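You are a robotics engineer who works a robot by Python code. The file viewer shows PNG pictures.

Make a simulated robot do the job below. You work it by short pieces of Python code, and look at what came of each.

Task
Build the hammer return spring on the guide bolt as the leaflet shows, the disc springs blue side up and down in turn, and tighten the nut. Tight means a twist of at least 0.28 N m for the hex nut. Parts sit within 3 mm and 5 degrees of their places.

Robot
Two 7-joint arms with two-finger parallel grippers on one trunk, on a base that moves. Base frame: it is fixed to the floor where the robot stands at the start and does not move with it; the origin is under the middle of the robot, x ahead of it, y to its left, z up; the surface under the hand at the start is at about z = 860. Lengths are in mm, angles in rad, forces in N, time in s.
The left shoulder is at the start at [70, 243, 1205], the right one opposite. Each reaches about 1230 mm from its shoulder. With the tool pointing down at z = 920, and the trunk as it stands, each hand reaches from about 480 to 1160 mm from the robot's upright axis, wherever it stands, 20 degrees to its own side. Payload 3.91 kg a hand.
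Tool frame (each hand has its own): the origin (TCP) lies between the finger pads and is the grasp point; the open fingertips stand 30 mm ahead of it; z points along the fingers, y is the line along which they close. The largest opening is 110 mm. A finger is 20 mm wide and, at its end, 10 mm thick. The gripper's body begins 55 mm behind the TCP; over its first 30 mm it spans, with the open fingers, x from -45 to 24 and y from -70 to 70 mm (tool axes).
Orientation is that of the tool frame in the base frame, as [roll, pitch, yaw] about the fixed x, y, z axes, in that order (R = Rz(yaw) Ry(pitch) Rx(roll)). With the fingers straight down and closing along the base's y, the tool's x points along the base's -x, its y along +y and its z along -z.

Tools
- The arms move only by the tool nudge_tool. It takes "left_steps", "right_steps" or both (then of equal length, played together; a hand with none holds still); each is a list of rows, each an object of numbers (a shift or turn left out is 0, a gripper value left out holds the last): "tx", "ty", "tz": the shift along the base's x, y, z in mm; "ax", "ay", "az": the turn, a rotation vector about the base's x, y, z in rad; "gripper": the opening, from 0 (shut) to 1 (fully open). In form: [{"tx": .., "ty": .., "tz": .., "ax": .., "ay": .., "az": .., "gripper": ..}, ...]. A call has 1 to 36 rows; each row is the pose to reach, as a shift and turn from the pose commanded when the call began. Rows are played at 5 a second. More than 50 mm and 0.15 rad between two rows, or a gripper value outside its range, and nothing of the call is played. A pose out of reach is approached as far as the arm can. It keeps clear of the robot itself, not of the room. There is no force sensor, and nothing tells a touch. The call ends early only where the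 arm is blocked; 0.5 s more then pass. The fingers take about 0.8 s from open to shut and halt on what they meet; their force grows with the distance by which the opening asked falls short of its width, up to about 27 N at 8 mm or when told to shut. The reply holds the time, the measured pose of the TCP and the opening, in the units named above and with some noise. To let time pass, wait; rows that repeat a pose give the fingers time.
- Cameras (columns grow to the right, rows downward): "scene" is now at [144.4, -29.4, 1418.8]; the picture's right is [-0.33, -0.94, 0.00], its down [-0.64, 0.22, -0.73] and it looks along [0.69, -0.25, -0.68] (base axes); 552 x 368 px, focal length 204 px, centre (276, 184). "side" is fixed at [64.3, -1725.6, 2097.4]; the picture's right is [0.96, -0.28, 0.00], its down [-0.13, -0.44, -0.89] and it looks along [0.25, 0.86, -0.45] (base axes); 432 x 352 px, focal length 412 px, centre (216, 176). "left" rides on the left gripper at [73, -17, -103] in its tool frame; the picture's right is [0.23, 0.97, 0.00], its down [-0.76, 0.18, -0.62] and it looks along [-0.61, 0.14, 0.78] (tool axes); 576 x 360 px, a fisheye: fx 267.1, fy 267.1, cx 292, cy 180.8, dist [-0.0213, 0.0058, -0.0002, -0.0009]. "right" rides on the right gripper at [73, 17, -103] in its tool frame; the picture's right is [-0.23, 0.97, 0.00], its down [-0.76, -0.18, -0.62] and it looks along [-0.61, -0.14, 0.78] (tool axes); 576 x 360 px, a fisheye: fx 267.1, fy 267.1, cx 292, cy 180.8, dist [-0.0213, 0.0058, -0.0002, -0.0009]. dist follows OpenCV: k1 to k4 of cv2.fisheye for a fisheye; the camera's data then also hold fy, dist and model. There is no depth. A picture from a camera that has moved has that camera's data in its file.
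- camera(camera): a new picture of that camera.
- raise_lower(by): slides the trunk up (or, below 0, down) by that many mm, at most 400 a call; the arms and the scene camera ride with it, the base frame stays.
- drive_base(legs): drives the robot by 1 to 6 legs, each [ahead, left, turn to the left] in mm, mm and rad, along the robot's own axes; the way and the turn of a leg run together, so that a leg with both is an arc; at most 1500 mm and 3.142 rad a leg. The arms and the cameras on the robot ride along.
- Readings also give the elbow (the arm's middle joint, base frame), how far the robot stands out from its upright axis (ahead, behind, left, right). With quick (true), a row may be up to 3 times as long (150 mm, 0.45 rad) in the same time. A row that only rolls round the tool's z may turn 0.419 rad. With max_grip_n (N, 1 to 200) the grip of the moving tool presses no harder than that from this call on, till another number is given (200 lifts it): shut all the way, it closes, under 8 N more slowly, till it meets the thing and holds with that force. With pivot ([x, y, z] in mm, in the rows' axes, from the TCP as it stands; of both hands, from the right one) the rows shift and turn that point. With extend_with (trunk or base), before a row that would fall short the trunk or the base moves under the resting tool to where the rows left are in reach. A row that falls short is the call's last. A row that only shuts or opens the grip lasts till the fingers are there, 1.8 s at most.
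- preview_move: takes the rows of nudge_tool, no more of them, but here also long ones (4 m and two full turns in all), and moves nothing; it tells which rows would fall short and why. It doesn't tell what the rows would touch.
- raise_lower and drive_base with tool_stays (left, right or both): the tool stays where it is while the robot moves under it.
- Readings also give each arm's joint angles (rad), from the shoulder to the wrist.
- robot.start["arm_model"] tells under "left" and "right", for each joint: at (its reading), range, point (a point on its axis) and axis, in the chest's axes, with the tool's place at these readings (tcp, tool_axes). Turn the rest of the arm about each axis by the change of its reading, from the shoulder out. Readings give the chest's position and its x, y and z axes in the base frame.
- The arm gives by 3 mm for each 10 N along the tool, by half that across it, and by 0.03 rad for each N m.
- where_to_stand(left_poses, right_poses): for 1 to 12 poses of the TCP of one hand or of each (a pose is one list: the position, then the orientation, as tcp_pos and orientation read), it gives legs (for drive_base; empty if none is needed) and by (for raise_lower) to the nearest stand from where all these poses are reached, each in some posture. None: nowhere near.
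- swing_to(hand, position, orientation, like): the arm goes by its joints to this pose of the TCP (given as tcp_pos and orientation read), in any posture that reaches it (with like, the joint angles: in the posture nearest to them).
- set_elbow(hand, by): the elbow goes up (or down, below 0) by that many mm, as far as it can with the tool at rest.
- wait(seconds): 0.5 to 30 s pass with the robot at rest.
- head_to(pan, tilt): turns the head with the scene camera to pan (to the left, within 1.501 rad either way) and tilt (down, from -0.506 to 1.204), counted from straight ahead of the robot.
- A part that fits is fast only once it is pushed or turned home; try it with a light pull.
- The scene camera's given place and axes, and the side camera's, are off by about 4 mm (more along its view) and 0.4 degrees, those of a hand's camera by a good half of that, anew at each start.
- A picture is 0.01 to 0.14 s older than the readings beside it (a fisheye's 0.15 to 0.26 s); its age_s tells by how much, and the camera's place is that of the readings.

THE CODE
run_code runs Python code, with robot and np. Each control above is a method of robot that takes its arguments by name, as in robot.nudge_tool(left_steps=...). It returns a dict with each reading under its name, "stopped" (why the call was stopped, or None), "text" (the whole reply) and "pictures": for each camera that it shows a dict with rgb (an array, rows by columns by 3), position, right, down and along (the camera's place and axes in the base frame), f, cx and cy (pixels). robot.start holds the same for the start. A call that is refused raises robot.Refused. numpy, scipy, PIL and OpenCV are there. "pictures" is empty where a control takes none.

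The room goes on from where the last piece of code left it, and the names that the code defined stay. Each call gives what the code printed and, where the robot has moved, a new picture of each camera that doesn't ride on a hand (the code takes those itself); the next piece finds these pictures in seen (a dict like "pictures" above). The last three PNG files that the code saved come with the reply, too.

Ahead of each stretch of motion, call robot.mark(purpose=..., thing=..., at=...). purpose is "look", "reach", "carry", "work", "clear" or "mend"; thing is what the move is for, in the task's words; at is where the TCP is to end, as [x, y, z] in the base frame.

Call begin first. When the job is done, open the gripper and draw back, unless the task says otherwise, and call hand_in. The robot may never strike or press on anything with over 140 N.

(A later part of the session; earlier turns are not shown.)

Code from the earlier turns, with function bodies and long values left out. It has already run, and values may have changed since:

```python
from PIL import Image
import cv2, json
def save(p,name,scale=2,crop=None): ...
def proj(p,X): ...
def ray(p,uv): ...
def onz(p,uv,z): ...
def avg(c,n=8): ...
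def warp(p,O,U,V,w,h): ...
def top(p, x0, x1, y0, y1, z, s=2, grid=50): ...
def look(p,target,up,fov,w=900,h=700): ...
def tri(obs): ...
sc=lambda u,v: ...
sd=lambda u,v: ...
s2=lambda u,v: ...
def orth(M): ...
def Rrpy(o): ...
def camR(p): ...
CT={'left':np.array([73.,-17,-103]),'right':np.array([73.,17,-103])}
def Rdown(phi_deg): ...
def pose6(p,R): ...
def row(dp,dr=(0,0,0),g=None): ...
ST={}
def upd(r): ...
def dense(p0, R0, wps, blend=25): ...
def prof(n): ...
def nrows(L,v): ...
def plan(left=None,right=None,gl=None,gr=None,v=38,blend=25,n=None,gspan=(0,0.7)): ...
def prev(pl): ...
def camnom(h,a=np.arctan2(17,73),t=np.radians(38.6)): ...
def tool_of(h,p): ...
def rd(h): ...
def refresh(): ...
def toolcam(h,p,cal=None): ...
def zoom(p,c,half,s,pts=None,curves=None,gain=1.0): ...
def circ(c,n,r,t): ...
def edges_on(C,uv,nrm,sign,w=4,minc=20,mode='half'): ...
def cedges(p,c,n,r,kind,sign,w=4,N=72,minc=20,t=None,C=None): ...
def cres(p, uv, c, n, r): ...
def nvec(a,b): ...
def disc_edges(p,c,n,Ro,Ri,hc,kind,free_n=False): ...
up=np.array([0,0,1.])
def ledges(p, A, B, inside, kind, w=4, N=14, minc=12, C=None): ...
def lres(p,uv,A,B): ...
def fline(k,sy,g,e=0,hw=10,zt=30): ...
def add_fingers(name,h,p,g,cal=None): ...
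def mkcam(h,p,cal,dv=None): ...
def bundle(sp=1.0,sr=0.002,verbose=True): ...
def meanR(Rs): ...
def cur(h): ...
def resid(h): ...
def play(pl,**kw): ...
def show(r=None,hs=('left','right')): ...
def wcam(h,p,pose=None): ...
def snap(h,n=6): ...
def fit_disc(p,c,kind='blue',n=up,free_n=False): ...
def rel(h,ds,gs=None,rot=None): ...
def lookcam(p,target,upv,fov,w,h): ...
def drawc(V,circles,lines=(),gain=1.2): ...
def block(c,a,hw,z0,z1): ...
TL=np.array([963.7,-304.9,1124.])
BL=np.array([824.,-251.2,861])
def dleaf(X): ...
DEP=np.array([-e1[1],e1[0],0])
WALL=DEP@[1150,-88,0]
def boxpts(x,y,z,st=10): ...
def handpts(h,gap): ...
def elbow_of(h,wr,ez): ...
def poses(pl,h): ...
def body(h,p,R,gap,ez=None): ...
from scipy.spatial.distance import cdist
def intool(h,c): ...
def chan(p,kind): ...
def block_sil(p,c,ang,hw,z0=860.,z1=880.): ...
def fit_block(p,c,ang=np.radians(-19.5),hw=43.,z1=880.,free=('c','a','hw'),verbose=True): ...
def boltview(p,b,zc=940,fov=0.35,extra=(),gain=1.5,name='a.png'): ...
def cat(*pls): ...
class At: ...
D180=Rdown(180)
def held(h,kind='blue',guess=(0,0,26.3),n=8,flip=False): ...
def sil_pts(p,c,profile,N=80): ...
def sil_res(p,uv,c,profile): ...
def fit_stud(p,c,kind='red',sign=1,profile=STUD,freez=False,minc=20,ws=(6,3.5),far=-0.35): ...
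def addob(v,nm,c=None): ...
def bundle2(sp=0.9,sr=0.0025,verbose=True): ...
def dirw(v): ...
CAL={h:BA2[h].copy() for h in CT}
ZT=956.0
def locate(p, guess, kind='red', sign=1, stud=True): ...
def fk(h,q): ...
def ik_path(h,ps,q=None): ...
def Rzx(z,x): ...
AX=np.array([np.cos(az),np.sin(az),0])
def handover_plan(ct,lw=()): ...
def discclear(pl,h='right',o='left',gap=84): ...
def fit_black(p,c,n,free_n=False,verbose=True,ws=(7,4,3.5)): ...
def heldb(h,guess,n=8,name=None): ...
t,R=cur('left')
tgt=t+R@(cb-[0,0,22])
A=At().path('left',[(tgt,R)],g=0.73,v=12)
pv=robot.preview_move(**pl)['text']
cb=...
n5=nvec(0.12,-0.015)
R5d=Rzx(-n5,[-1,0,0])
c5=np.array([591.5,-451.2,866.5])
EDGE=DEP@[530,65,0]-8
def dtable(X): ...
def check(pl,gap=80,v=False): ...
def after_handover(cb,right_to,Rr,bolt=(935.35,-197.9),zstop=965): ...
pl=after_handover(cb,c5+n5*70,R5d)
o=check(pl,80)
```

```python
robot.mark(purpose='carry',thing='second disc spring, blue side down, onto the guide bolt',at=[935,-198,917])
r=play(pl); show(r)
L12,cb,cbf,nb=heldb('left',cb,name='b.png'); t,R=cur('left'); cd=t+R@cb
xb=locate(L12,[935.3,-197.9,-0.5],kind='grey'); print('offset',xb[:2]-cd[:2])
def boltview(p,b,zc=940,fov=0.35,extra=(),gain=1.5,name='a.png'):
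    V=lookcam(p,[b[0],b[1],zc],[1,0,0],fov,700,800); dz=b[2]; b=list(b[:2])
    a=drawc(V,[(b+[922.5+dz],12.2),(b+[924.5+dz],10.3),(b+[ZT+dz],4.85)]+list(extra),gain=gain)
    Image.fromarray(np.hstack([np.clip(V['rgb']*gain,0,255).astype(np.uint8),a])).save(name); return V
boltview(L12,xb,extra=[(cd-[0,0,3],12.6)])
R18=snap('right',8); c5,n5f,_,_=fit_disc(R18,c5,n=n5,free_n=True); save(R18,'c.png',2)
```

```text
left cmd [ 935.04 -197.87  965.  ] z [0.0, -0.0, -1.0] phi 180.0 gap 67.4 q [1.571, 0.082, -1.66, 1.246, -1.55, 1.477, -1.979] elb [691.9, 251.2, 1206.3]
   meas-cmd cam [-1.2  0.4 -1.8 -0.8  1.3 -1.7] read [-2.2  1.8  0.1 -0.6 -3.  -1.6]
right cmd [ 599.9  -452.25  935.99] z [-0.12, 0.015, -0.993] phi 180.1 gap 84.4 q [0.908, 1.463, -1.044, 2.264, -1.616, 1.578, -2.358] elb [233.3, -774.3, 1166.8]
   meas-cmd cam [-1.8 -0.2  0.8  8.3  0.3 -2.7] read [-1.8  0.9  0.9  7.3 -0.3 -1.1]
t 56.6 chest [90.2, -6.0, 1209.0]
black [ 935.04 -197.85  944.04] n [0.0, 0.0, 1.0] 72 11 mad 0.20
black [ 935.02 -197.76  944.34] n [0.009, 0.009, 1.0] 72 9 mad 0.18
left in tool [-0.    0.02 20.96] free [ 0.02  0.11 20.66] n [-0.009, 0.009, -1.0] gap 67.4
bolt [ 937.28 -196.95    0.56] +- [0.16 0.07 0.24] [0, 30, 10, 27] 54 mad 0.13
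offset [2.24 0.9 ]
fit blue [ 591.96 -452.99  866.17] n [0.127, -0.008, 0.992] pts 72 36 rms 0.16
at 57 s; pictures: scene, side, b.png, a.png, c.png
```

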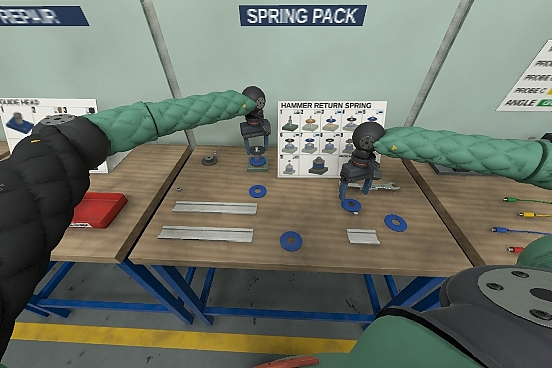

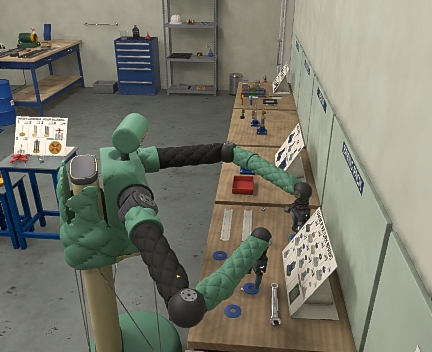

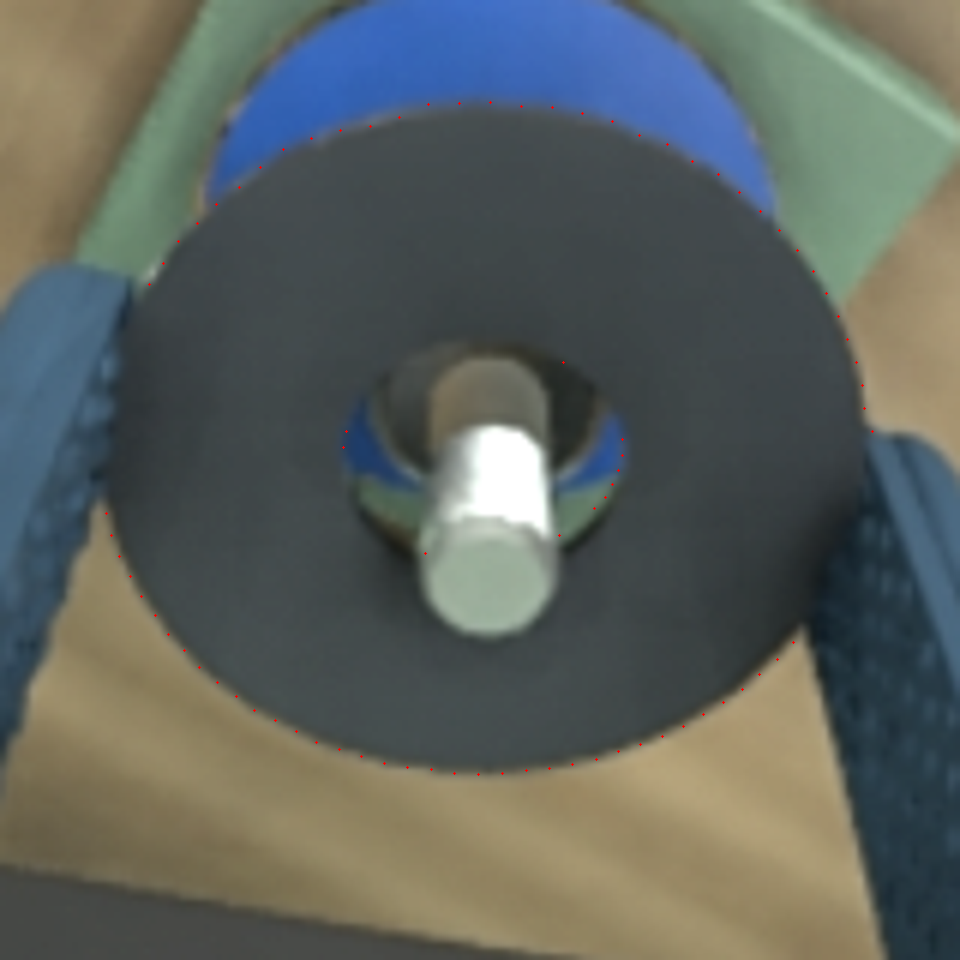

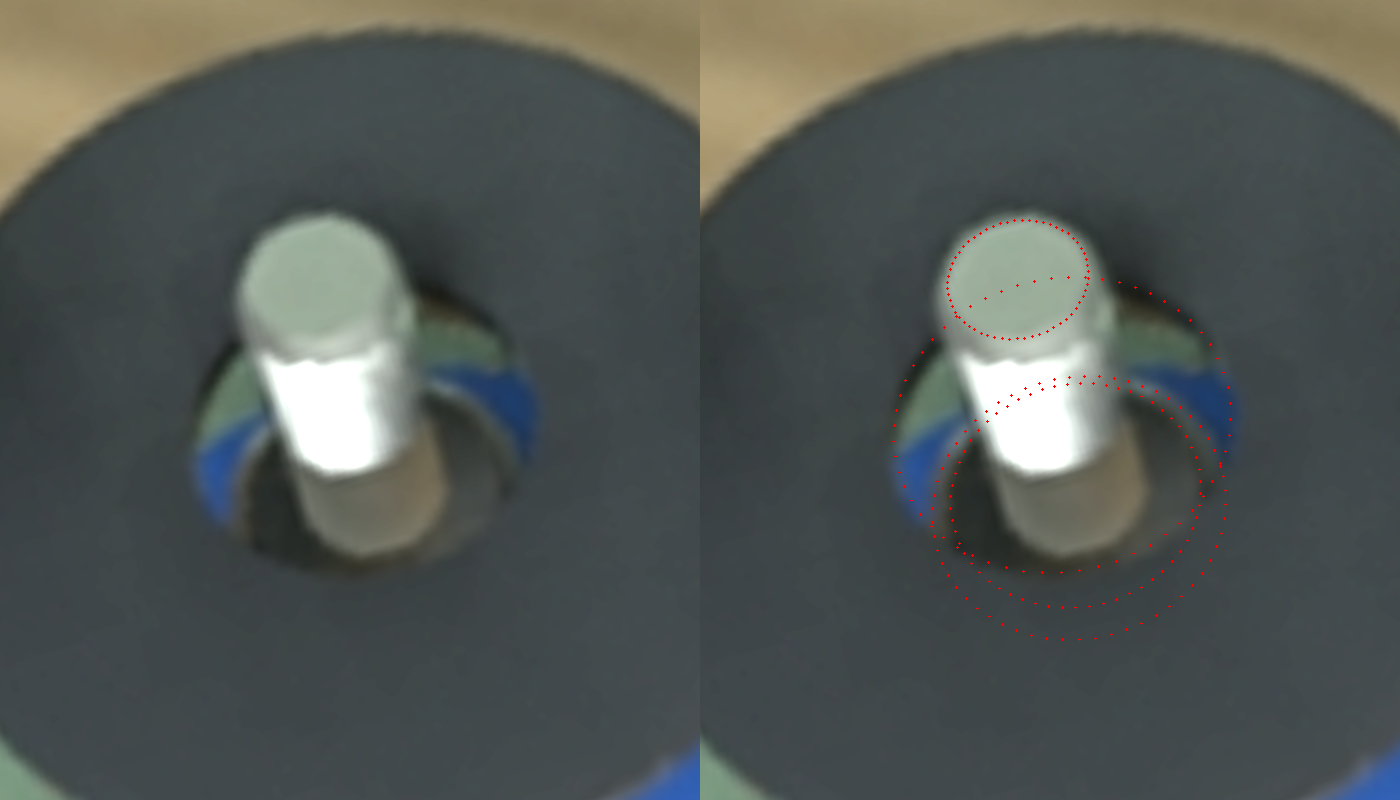

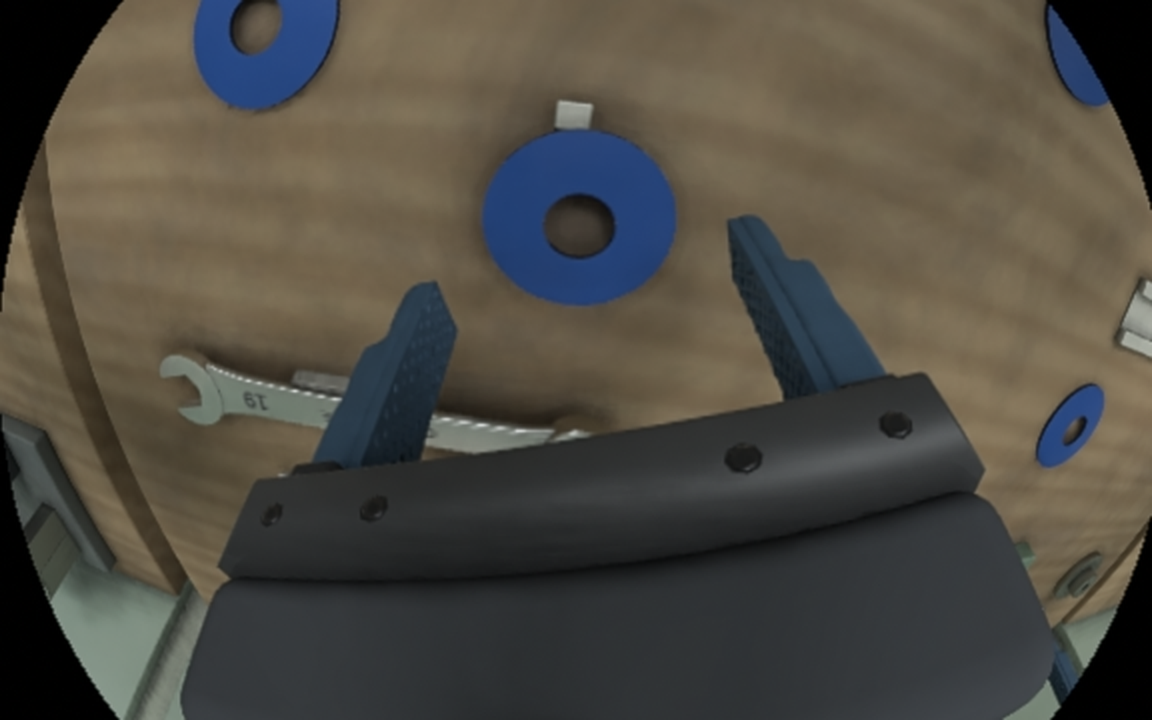

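```python
t,R=cur('left'); tx,ty=t[0]+2.0,t[1]+0.9
r=play(At().path('left',[([tx,ty,961],D180),([tx,ty,919.2],D180)],v=11,blend=0).step('left').plan()); show(r,['left'])
L13,cb2,cbf,nb=heldb('left',cb); xb2=locate(L13,xb,stud=False); save(L13,'a.png',2.4)
print('disc lowest true z',cur('left')[0][2]-cb2[2]-6-xb2[2])
```

```text
left cmd [ 937.04 -196.97  919.2 ] z [-0.0, -0.0, -1.0] phi 180.0 gap 67.4 q [1.529, 0.077, -1.684, 1.227, -1.58, 1.436, -1.99] elb [691.0, 246.7, 1181.1]
   meas-cmd cam [-2.   0.   0.7 -2.6 -0.7 -2.2] read [-1.1  0.6  3.1 -2.6 -3.  -1.6]
t 58.2 chest [88.7, -6.3, 1208.9]
black [ 945.01 -190.21  879.19] n [0.0, -0.0, 1.0] 33 5 mad 0.49
black [ 943.98 -191.25  885.06] n [0.114, 0.044, 0.993] 34 5 mad 0.21
left in tool [-7.98  6.75 40.01] free [-6.94  5.71 34.14] n [-0.114, 0.044, -0.993] gap 67.4
bolt [ 936.53 -197.48   -0.88] +- [0.17 0.09 0.25] [2, 30, 15, 27] 0 mad 0.09
disc lowest true z 874.0632643619716
at 58 s; pictures: scene, side, a.png
```

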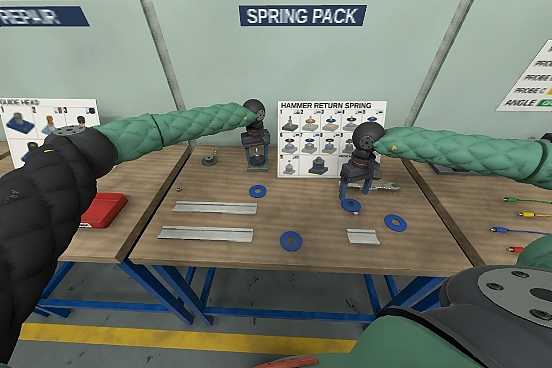

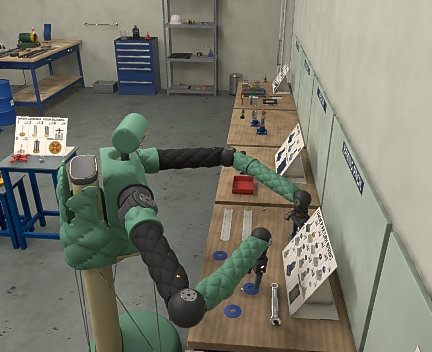

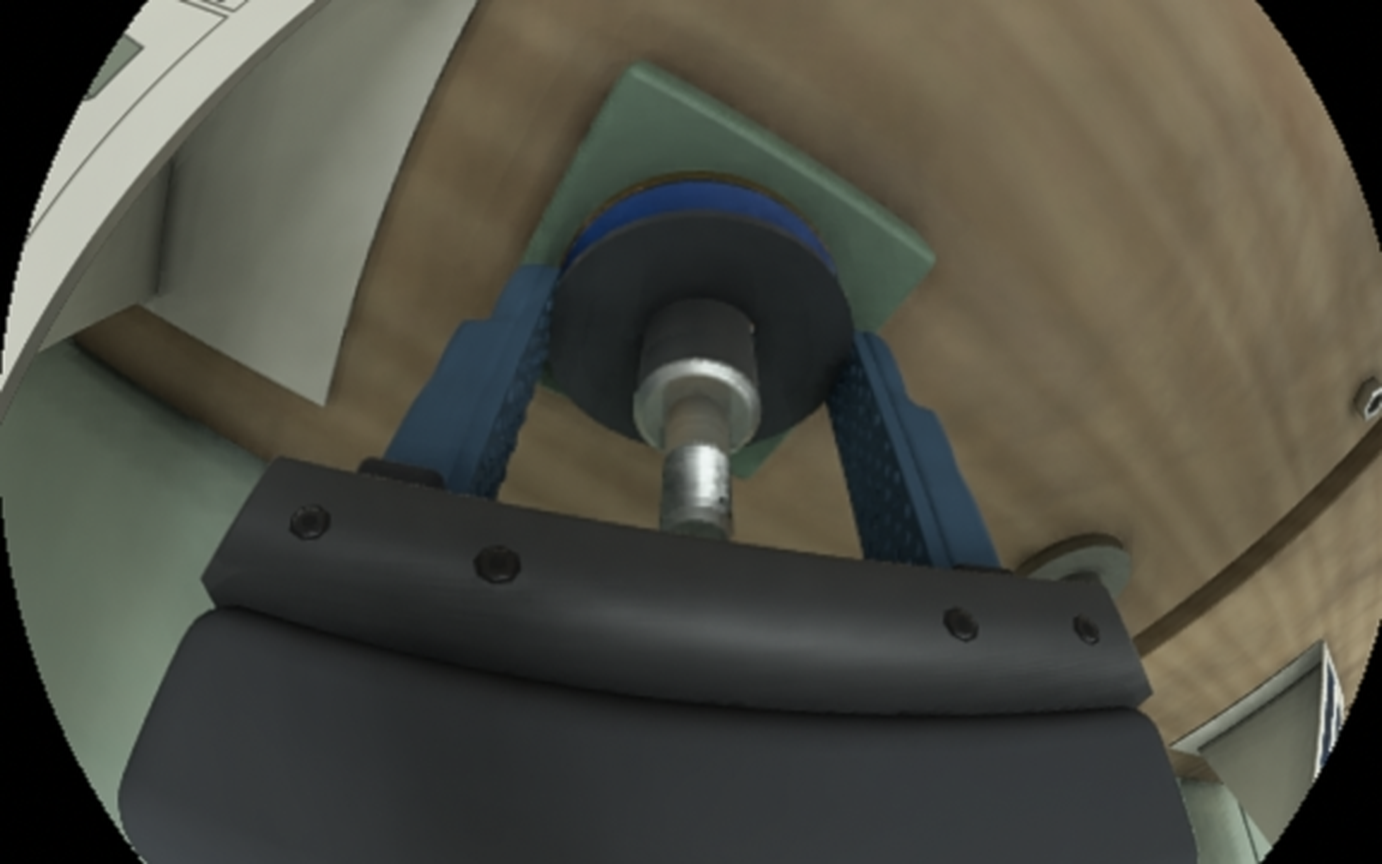

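```python
def release_to(to,Rto=None,g=0.76,via=((890,-185,985),),dz=-0.5,gopen=0.72):
    t,R=cur('left'); Rto=D180 if Rto is None else Rto
    A=At(); A.step('left',(0,0,dz),g=0.66).step('left',g=gopen).step('left',g=g)
    A.path('left',[(t+[-1,0,28],R)]+[(v,R) for v in via]+[(to,Rto)],v=34,blend=14); A.step('left',n=2); return A
pl=release_to([777,-151.5,925],via=((885,-183,975),(810,-160,960))).plan(); check(pl,84)
robot.mark(purpose='reach',thing='third disc spring',at=[777,-151.5,888])
r=play(pl); show(r,['left'])
L14=snap('left',8); cD2,_,_,_=fit_disc(L14,[777,-151.5,862]); save(L14,'a.png',2)
S=avg('scene',8); save(S,'b.png',10,(225,130,300,185))
```

```text
clear L leaf hand/arm 15/55 wall 98 table hand/arm 29/204 | R leaf 123/191 wall 318 table 44/220 | between 190
   left end q [ 1.55  0.25 -1.7   1.72 -1.61  1.44 -1.67] elbow [ 679.  338. 1196.] j7 range -2.0 -1.67 j4 max 1.72
left cmd [ 777.  -151.5  925. ] z [-0.0, -0.0, -1.0] phi 180.0 gap 83.1 q [1.559, 0.255, -1.712, 1.724, -1.611, 1.428, -1.669] elb [682.5, 339.6, 1192.8]
   meas-cmd cam [-1.   1.  -0.4  2.5  3.5 -0.9] read [-0.2  1.8  0.9  2.6  3.  -1.6]
t 61.9 chest [89.5, -5.3, 1204.9]
fit blue [ 776.88 -153.78  861.46] n [-0.0, 0.0, 1.0] pts 72 36 rms 0.14
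at 62 s; pictures: scene, side, a.png, b.png
```

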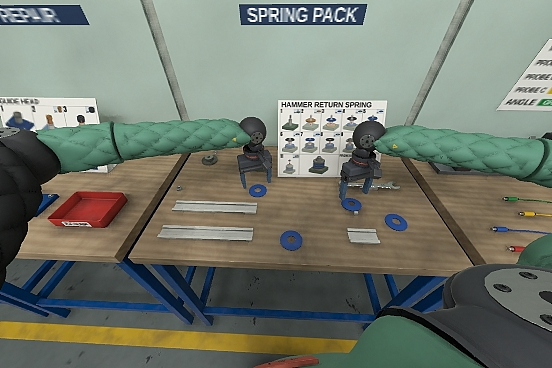

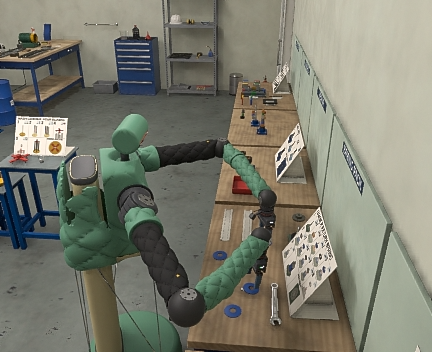

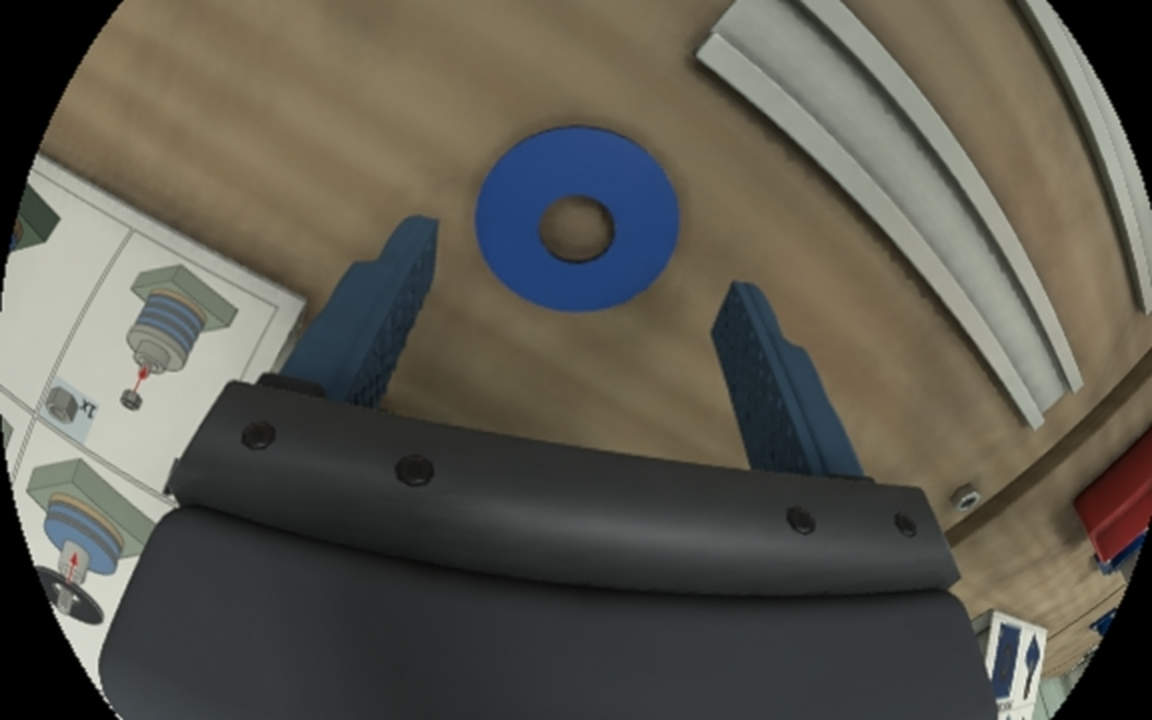

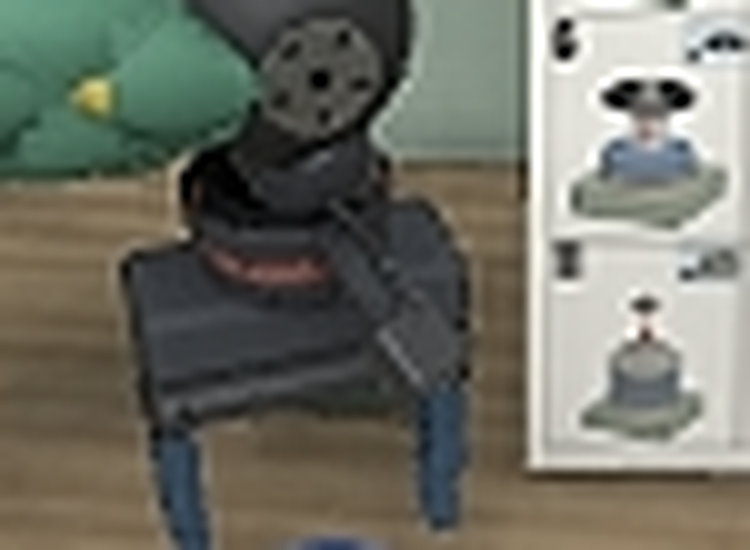

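```python
R18=snap('right',8); c5,n5f,_,_=fit_disc(R18,c5,n=n5f,free_n=True)
R5d=Rzx(-n5f,[-1,0,0]); p5=c5+n5f*25.0
A=At(); A.path('left',[([cD2[0],cD2[1],897],D180),([cD2[0],cD2[1],cD2[2]+24.7],D180)],g=0.74,v=12,blend=4); A.path('right',[(p5+n5f*12,R5d),(p5,R5d)],g=0.74,v=13,blend=4); A.step('right',n=2)
pl=A.plan(); check(pl,82)
robot.mark(purpose='reach',thing='third disc spring (left hand) and fourth (right hand)',at=[float(cD2[0]),float(cD2[1]),888])
r=play(pl); show(r)
L15,ctl,_,_=held('left',guess=(0,0,26.7)); R19,ctr,_,_=held('right',guess=(0,0,25)); save(R19,'a.png',2)
```

```text
fit blue [ 592.04 -453.18  865.94] n [0.126, -0.01, 0.992] pts 72 36 rms 0.16
clear L leaf hand/arm 55/144 wall 264 table hand/arm -4/171 | R leaf 104/171 wall 318 table -1/174 | between 190
   left end q [ 1.52  0.25 -1.74  1.7  -1.64  1.4  -1.67] elbow [ 679.  334. 1174.] j7 range -1.67 -1.67 j4 max 1.72
   right end q [ 0.93  1.45 -1.16  2.25 -1.67  1.53 -2.36] elbow [ 234. -780. 1157.] j7 range -2.36 -2.36 j4 max 2.26
left cmd [ 776.88 -153.78  886.16] z [0.0, 0.0, -1.0] phi 180.0 gap 81.1 q [1.522, 0.243, -1.737, 1.705, -1.649, 1.396, -1.67] elb [683.4, 335.1, 1171.2]
   meas-cmd cam [-1.2  1.1  2.8  0.4  2.5 -3.2] read [-1.4  0.7  3.7  0.6  1.  -3.6]
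right cmd [ 595.18 -453.43  890.74] z [-0.126, 0.01, -0.992] phi 180.1 gap 82.6 q [0.923, 1.454, -1.154, 2.25, -1.684, 1.518, -2.354] elb [235.2, -778.8, 1157.9]
   meas-cmd cam [-0.6  0.4  2.2 -2.7 -2.9 -1.1] read [-2.   1.1  1.7 -1.4 -5.  -1.7]
t 64.2 chest [89.4, -5.0, 1204.9]
fit blue [ 777.06 -152.17  859.43] n [-0.0, -0.0, 1.0] pts 72 36 rms 0.18
fit blue [ 777.08 -152.16  859.37] n [-0.002, -0.001, 1.0] pts 72 36 rms 0.18
left in tool [-0.18  1.61 26.73] free [-0.2   1.62 26.79] n [0.002, -0.001, -1.0] gap 81.1
fit blue [ 591.67 -452.65  865.93] n [0.126, -0.01, 0.992] pts 72 36 rms 0.19
fit blue [ 591.61 -452.66  866.09] n [0.128, -0.019, 0.992] pts 72 36 rms 0.15
right in tool [ 0.36  0.53 25.06] free [ 0.45  0.52 24.9 ] n [-0.003, -0.009, -1.0] gap 82.6
at 64 s; pictures: scene, side, a.png
```

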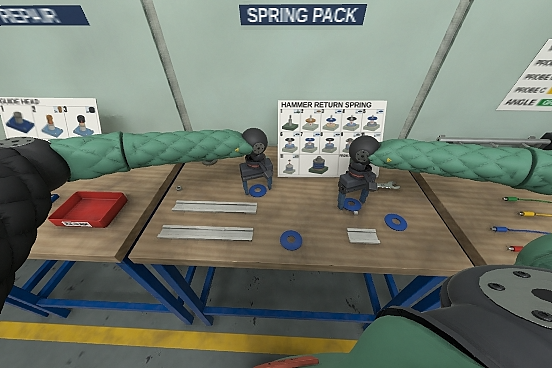

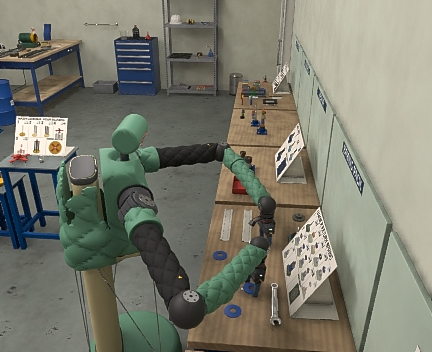

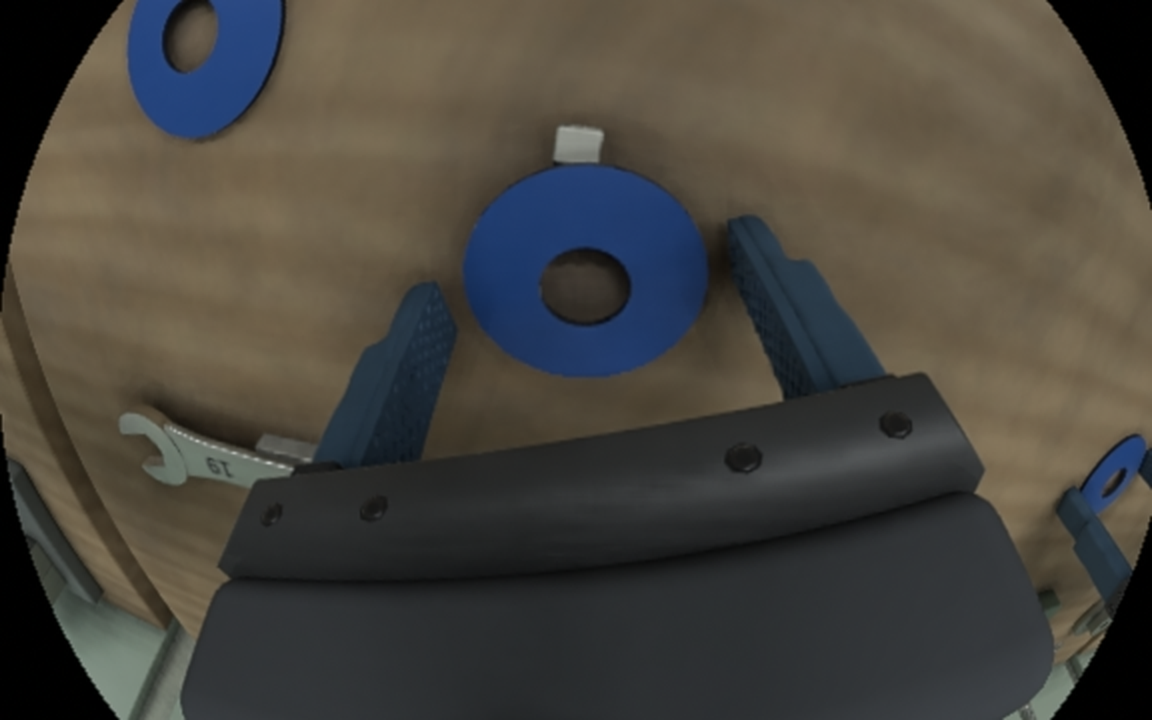

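```python
r=play(At().step('left',(0,0,0.3),g=0.5).step('right',g=0.5).plan(),max_grip_n=12)
L16,ctl,_,_=held('left',guess=(0,0,26.7)); R20,ctr,_,_=held('right',guess=(0,0,25))
BL_=np.array([936.9,-197.3])
def carry_up(ct,vias,zstop=965,v=26):
    t,R=cur('left'); tx,ty=BL_-(D180@ct)[:2]
    A=At().path('left',[(t+[0,0,14],R)]+[(w,D180) for w in vias]+[([tx,ty,998],D180)],v=v,blend=10); A.path('left',[([tx,ty,zstop],D180)],v=16); A.step('left',n=2); return A
if 66<ST['left_finger_gap']<71 and abs(ctl[2]-26.7)<0.8:
    pl=carry_up(ctl,[[855,-172,990],[890,-183,1001]]).plan(); check(pl,70); print(np.array([p for p,_ in poses(pl,'left')]).round(0).tolist())
    robot.mark(purpose='carry',thing='third disc spring, blue side up, onto the guide bolt',at=[937,-197,927])
    r=play(pl); show(r,['left'])
    L17,ctl,_,_=held('left',guess=ctl); t,R=cur('left'); cd=t+R@ctl
    xb=locate(L17,[937,-197.3,0],kind='red'); print('offset',xb[:2]-cd[:2]); boltview(L17,xb,extra=[(cd+[0,0,3],12.6)])
```

```text
fit blue [ 777.03 -153.89  859.58] n [-0.0, 0.0, 1.0] pts 71 36 rms 0.22
fit blue [ 777.1  -153.87  859.41] n [-0.005, 0.001, 1.0] pts 71 36 rms 0.21
left in tool [-0.15 -0.11 26.88] free [-0.22 -0.09 27.04] n [0.005, 0.001, -1.0] gap 69.0
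fit blue [ 591.29 -453.12  866.24] n [0.126, -0.01, 0.992] pts 66 36 rms 0.19
fit blue [ 591.36 -453.16  866.01] n [0.119, -0.015, 0.993] pts 66 36 rms 0.17
right in tool [ 0.78  0.06 24.8 ] free [ 0.69  0.02 25.01] n [0.007, -0.005, -1.0] gap 69.5
clear L leaf hand/arm 15/67 wall 98 table hand/arm 3/178 | R leaf 104/171 wall 321 table -1/174 | between 190
   left end q [ 1.58  0.08 -1.66  1.23 -1.53  1.48 -1.99] elbow [ 689.  243. 1208.] j7 range -1.99 -1.67 j4 max 1.7
[[777.0, -154.0, 893.0], [781.0, -155.0, 904.0], [793.0, -157.0, 918.0], [809.0, -161.0, 937.0], [826.0, -165.0, 956.0], [842.0, -169.0, 975.0], [860.0, -174.0, 991.0], [883.0, -181.0, 999.0], [904.0, -187.0, 1000.0], [921.0, -192.0, 999.0], [931.0, -196.0, 998.0], [937.0, -197.0, 998.0], [937.0, -197.0, 988.0], [937.0, -197.0, 973.0], [937.0, -197.0, 965.0], [937.0, -197.0, 965.0], [937.0, -197.0, 965.0]]
left cmd [ 936.75 -197.19  965.  ] z [-0.0, 0.0, -1.0] phi 180.0 gap 69.0 q [1.574, 0.084, -1.656, 1.243, -1.546, 1.485, -1.979] elb [690.9, 252.0, 1205.9]
   meas-cmd cam [-0.4  1.   0.1  0.1  2.   3.9] read [-1.2  0.6  0.9  1.6  2.   4.6]
t 69.3 chest [90.2, -5.9, 1205.4]
fit blue [ 936.9  -197.32  938.06] n [-0.0, 0.0, 1.0] pts 67 31 rms 0.26
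fit blue [ 936.95 -197.29  937.93] n [-0.005, 0.005, 1.0] pts 67 31 rms 0.25
left in tool [-0.15 -0.13 26.94] free [-0.2  -0.1  27.07] n [0.005, 0.005, -1.0] gap 69.0
bolt [ 936.75 -197.89   -0.65] +- [0.18 0.07 0.25] [0, 30, 11, 29] 52 mad 0.14
offset [-0.15 -0.57]
at 69 s; pictures: scene, side, a.png
```

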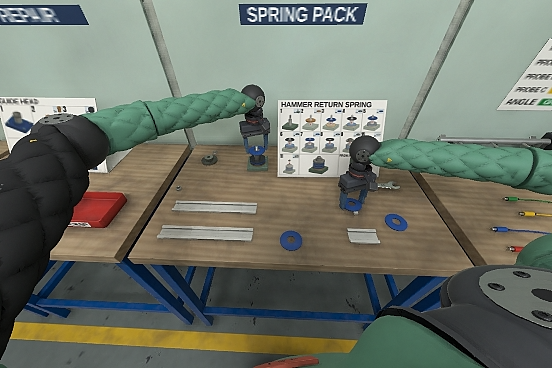

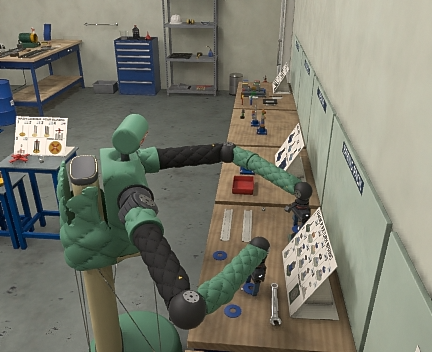

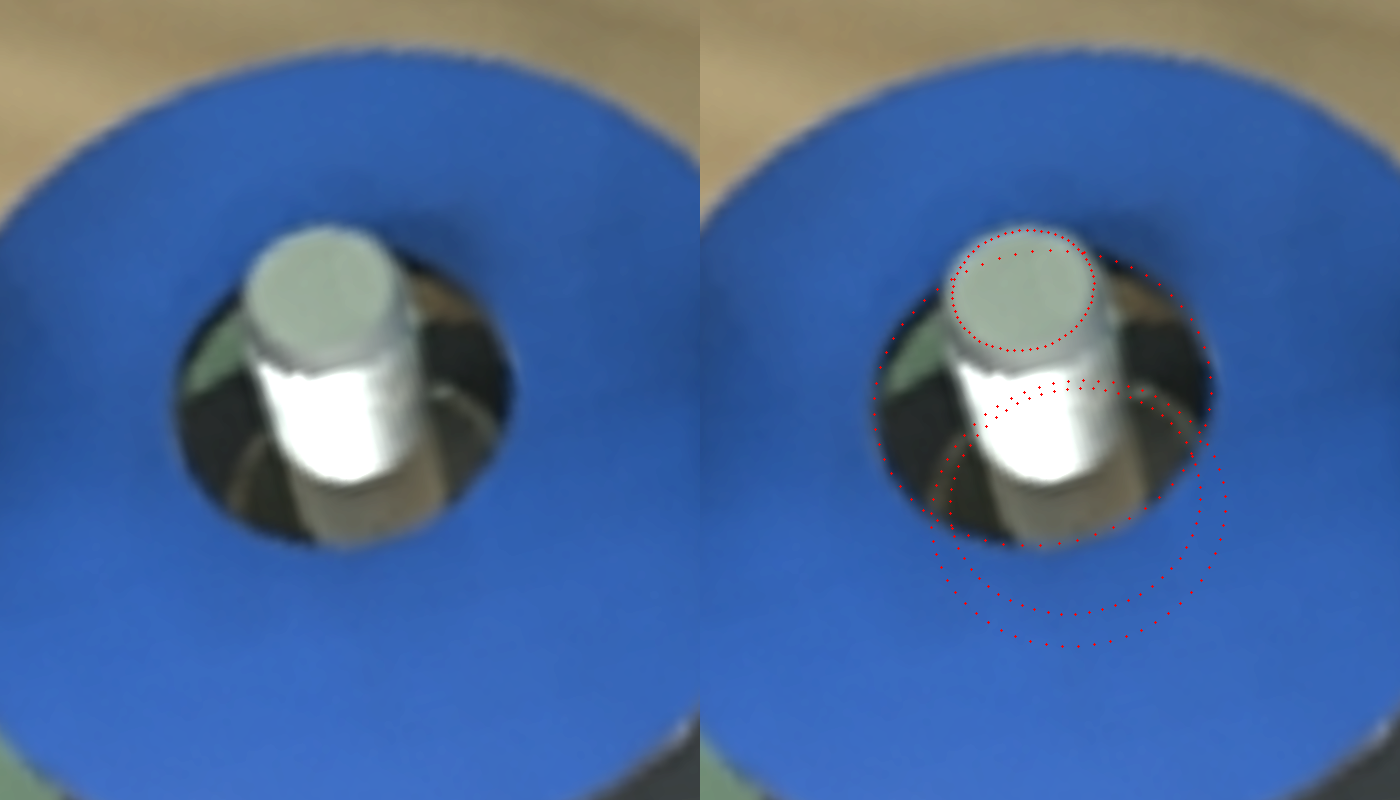

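```python
t,R=cur('left'); tx,ty=t[0]-0.15,t[1]-0.5
r=play(At().path('left',[([tx,ty,961],D180),([tx,ty,927.5],D180)],v=11,blend=0).step('left').plan()); show(r,['left'])
L18,ct2,_,_=held('left',guess=ctl); xb2=locate(L18,xb,stud=False); save(L18,'a.png',2.4)
print('fingertips true z',cur('left')[0][2]-30-xb2[2])
```

```text
left cmd [ 936.6  -197.69  927.5 ] z [0.0, 0.0, -1.0] phi 180.0 gap 67.6 q [1.539, 0.077, -1.674, 1.229, -1.571, 1.454, -1.983] elb [692.8, 246.1, 1186.1]
   meas-cmd cam [-1.3  0.7  3.1  0.1 -0.3  4.5] read [-1.3  1.7  3.8 -0.4 -0.   6.6]
t 71.0 chest [88.9, -5.5, 1205.1]
fit blue [ 936.   -197.19  904.92] n [0.0, 0.0, 1.0] pts 10 2 rms 0.44
fit blue [ 936.71 -197.14  912.39] n [0.251, 0.013, 0.968] pts 11 1 rms 0.49
left in tool [ 0.61  0.5  22.58] free [-0.11  0.55 15.11] n [-0.251, 0.013, -0.968] gap 67.6
bolt [ 935.95 -197.65   -3.08] +- [0.19 0.11 0.31] [1, 30, 11, 24] 0 mad 0.13
fingertips true z 900.5773185228373
at 71 s; pictures: scene, side, a.png
```

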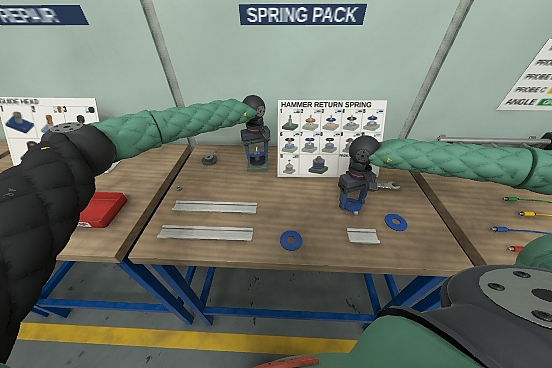

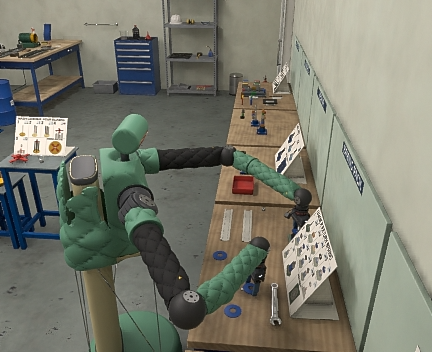

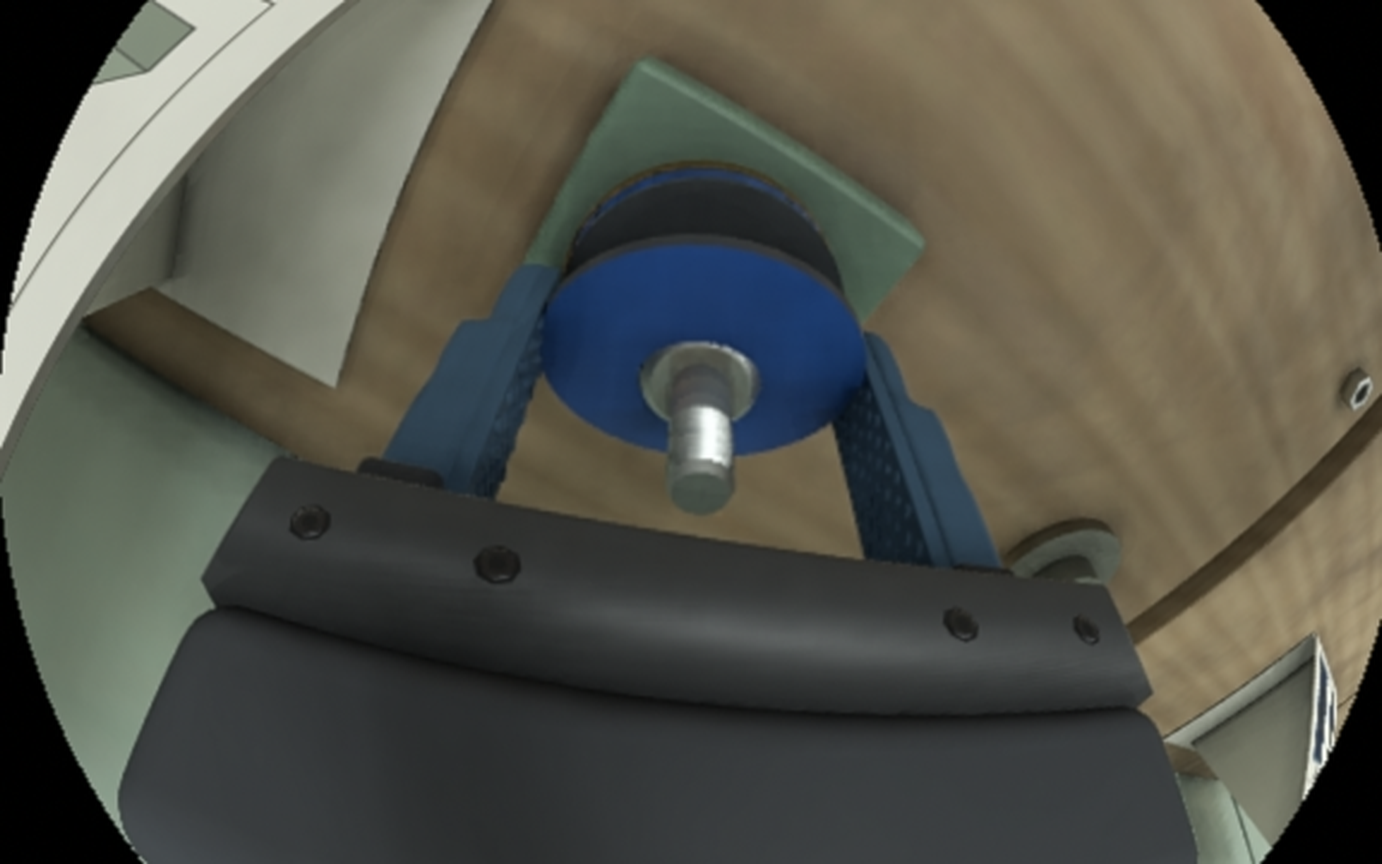

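```python
L18=snap('left',12); t,R=cur('left')
c=np.array([936.,-197.3,916.]); n=nvec(0.25,0.01)
for i in range(3): c,n,eo,ei=fit_disc(L18,c,n=n,free_n=True)
print('disc in tool',intool('left',c),R.T@n,'tilt',np.degrees(np.arccos(n[2])))
xb2=locate(L18,xb2,kind='metal',stud=False)
V=lookcam(L18,[936,-197.5,920],[1,0,0],0.42,1300,1200); a=np.clip(V['rgb']*1.7,0,255).astype(np.uint8).copy(); b=list(xb2[:2]); dz=xb2[2]
for cc,nn,rr,col in[(c,n,34.8,(255,0,0)),(c+3*n,n,12.6,(255,0,0)),(b+[922.5+dz],up,12.2,(0,255,0)),(b+[924.5+dz],up,10.3,(0,255,0)),(b+[ZT+dz],up,4.85,(0,255,0))]:
    for u,v in proj(V,circ(cc,nn,rr,np.linspace(0,2*np.pi,60))): cv2.circle(a,(int(round(u)),int(round(v))),1,col,-1)
Image.fromarray(a).save('a.png')
S=avg('scene',8); save(S,'b.png',14,(235,125,285,180))
```

```text
fit blue [ 936.44 -197.79  914.89] n [0.301, 0.012, 0.953] pts 29 8 rms 0.37
fit blue [ 935.55 -197.7   916.23] n [0.317, 0.016, 0.948] pts 53 17 rms 0.36
fit blue [ 935.49 -197.72  916.33] n [0.318, 0.017, 0.948] pts 55 18 rms 0.39
disc in tool [ 1.11 -0.04 11.17] [-0.32  0.02 -0.95] tilt 18.569512235173654
bolt [ 935.93 -197.63   -3.02] +- [0.18 0.1  0.3 ] [1, 30, 11, 25] 0 mad 0.11
at 71 s; pictures: a.png, b.png
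```

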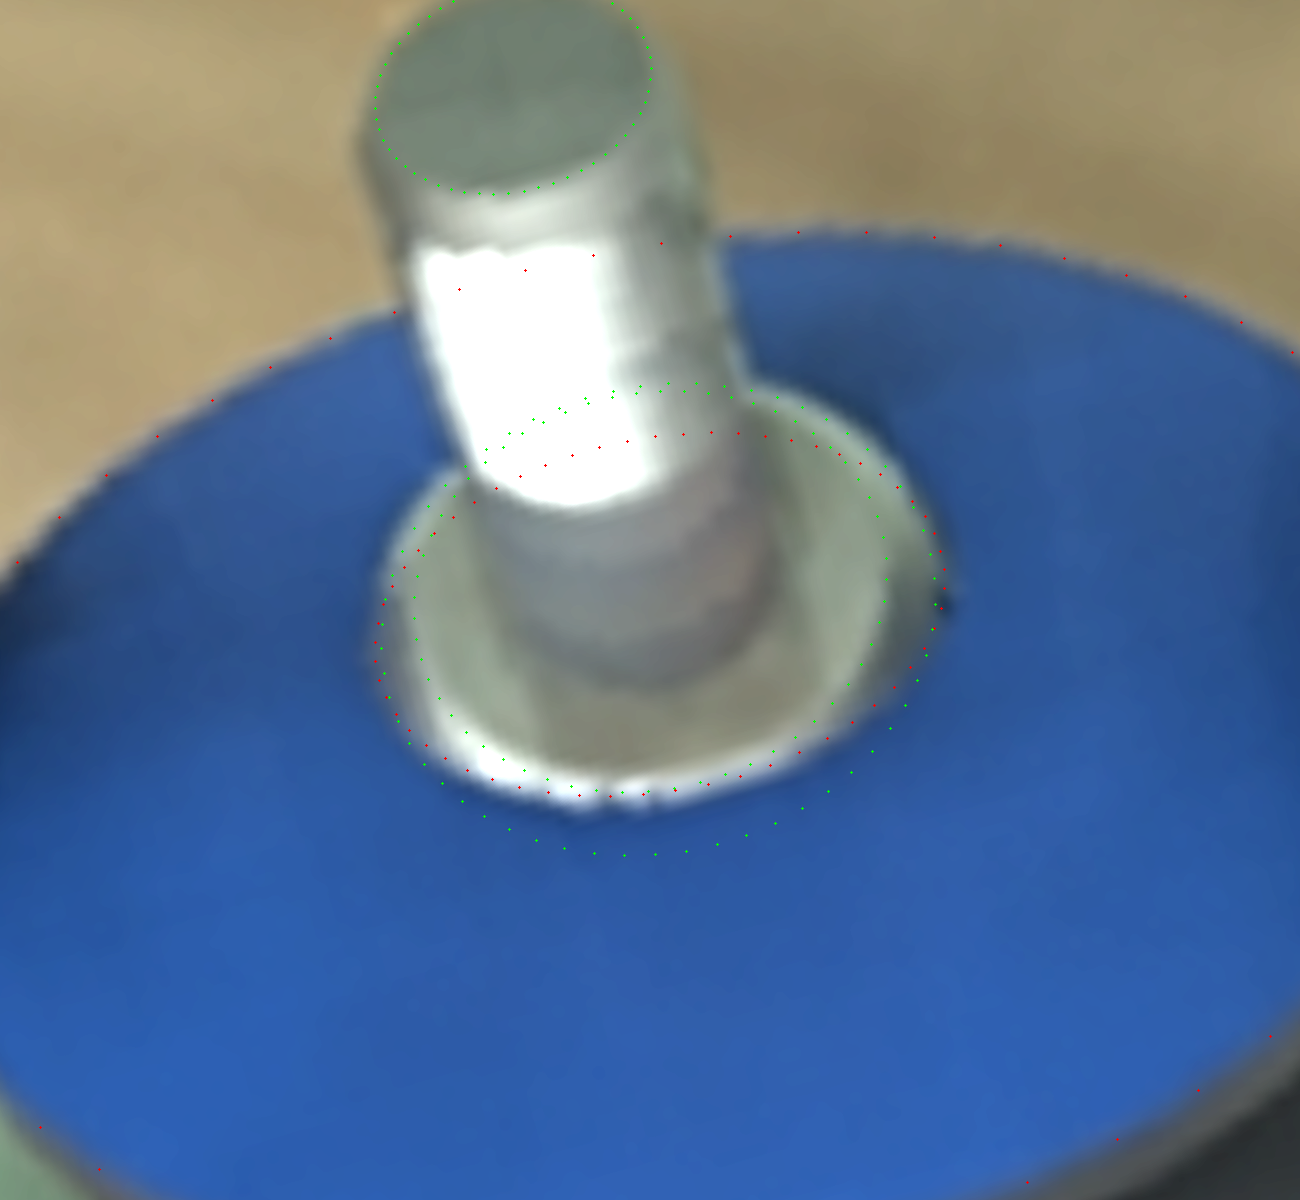

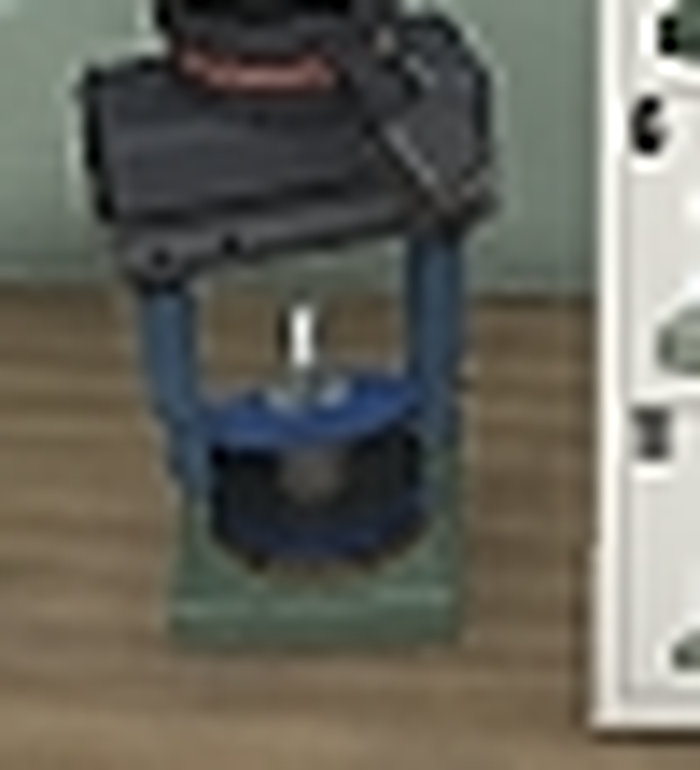

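```python
q=toolcam('left',L18,CAL['left'])
for uv in[(283,458),(1103,585),(203,580),(1153,692),(215,608),(1143,708),(120,790),(1195,862)]:
    u=np.array(uv)/2.4-.5; d=ray(q,u); print(uv,'at z=-55',q['position']+d*(-55-q['position'][2])/d[2],'at x=24',q['position']+d*(24-q['position'][0])/d[0])
# leaflet edge as seen from this hand
E=np.linspace(BL,TL,27); uv=proj(L18,E); a=np.array(Image.fromarray(L18['rgb']).resize((1728,1080),Image.BICUBIC))
for (u,v),X in zip(uv,E):
    cv2.circle(a,(int((u+.5)*3),int((v+.5)*3)),3,(255,0,0),-1); cv2.putText(a,'%d'%X[2],(int(u*3)+8,int(v*3)+5),0,0.45,(255,0,0),1)
Image.fromarray(a[:,:900]).save('a.png')
```

```text
(283, 458) at z=-55 [ 21.85 -54.55 -55.  ] at x=24 [ 24.   -52.95 -56.99]
(1103, 585) at z=-55 [ 21.93  55.53 -55.  ] at x=24 [ 24.    52.63 -56.91]
(203, 580) at z=-55 [-12.24 -81.19 -55.  ] at x=24 [ 24.   -53.66 -75.12]
(1153, 692) at z=-55 [-11.72 104.02 -55.  ] at x=24 [ 24.    53.39 -74.95]
(215, 608) at z=-55 [-20.77 -82.1  -55.  ] at x=24 [ 24.   -50.75 -77.59]
(1143, 708) at z=-55 [-19.05 108.12 -55.  ] at x=24 [ 24.    50.04 -77.13]
(120, 790) at z=-55 [-422.71 -379.65  -55.  ] at x=24 [ 24.   -52.34 -97.71]
(1195, 862) at z=-55 [-539.84  814.27  -55.  ] at x=24 [ 24.    50.32 -98.61]
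at 71 s; pictures: a.png
```

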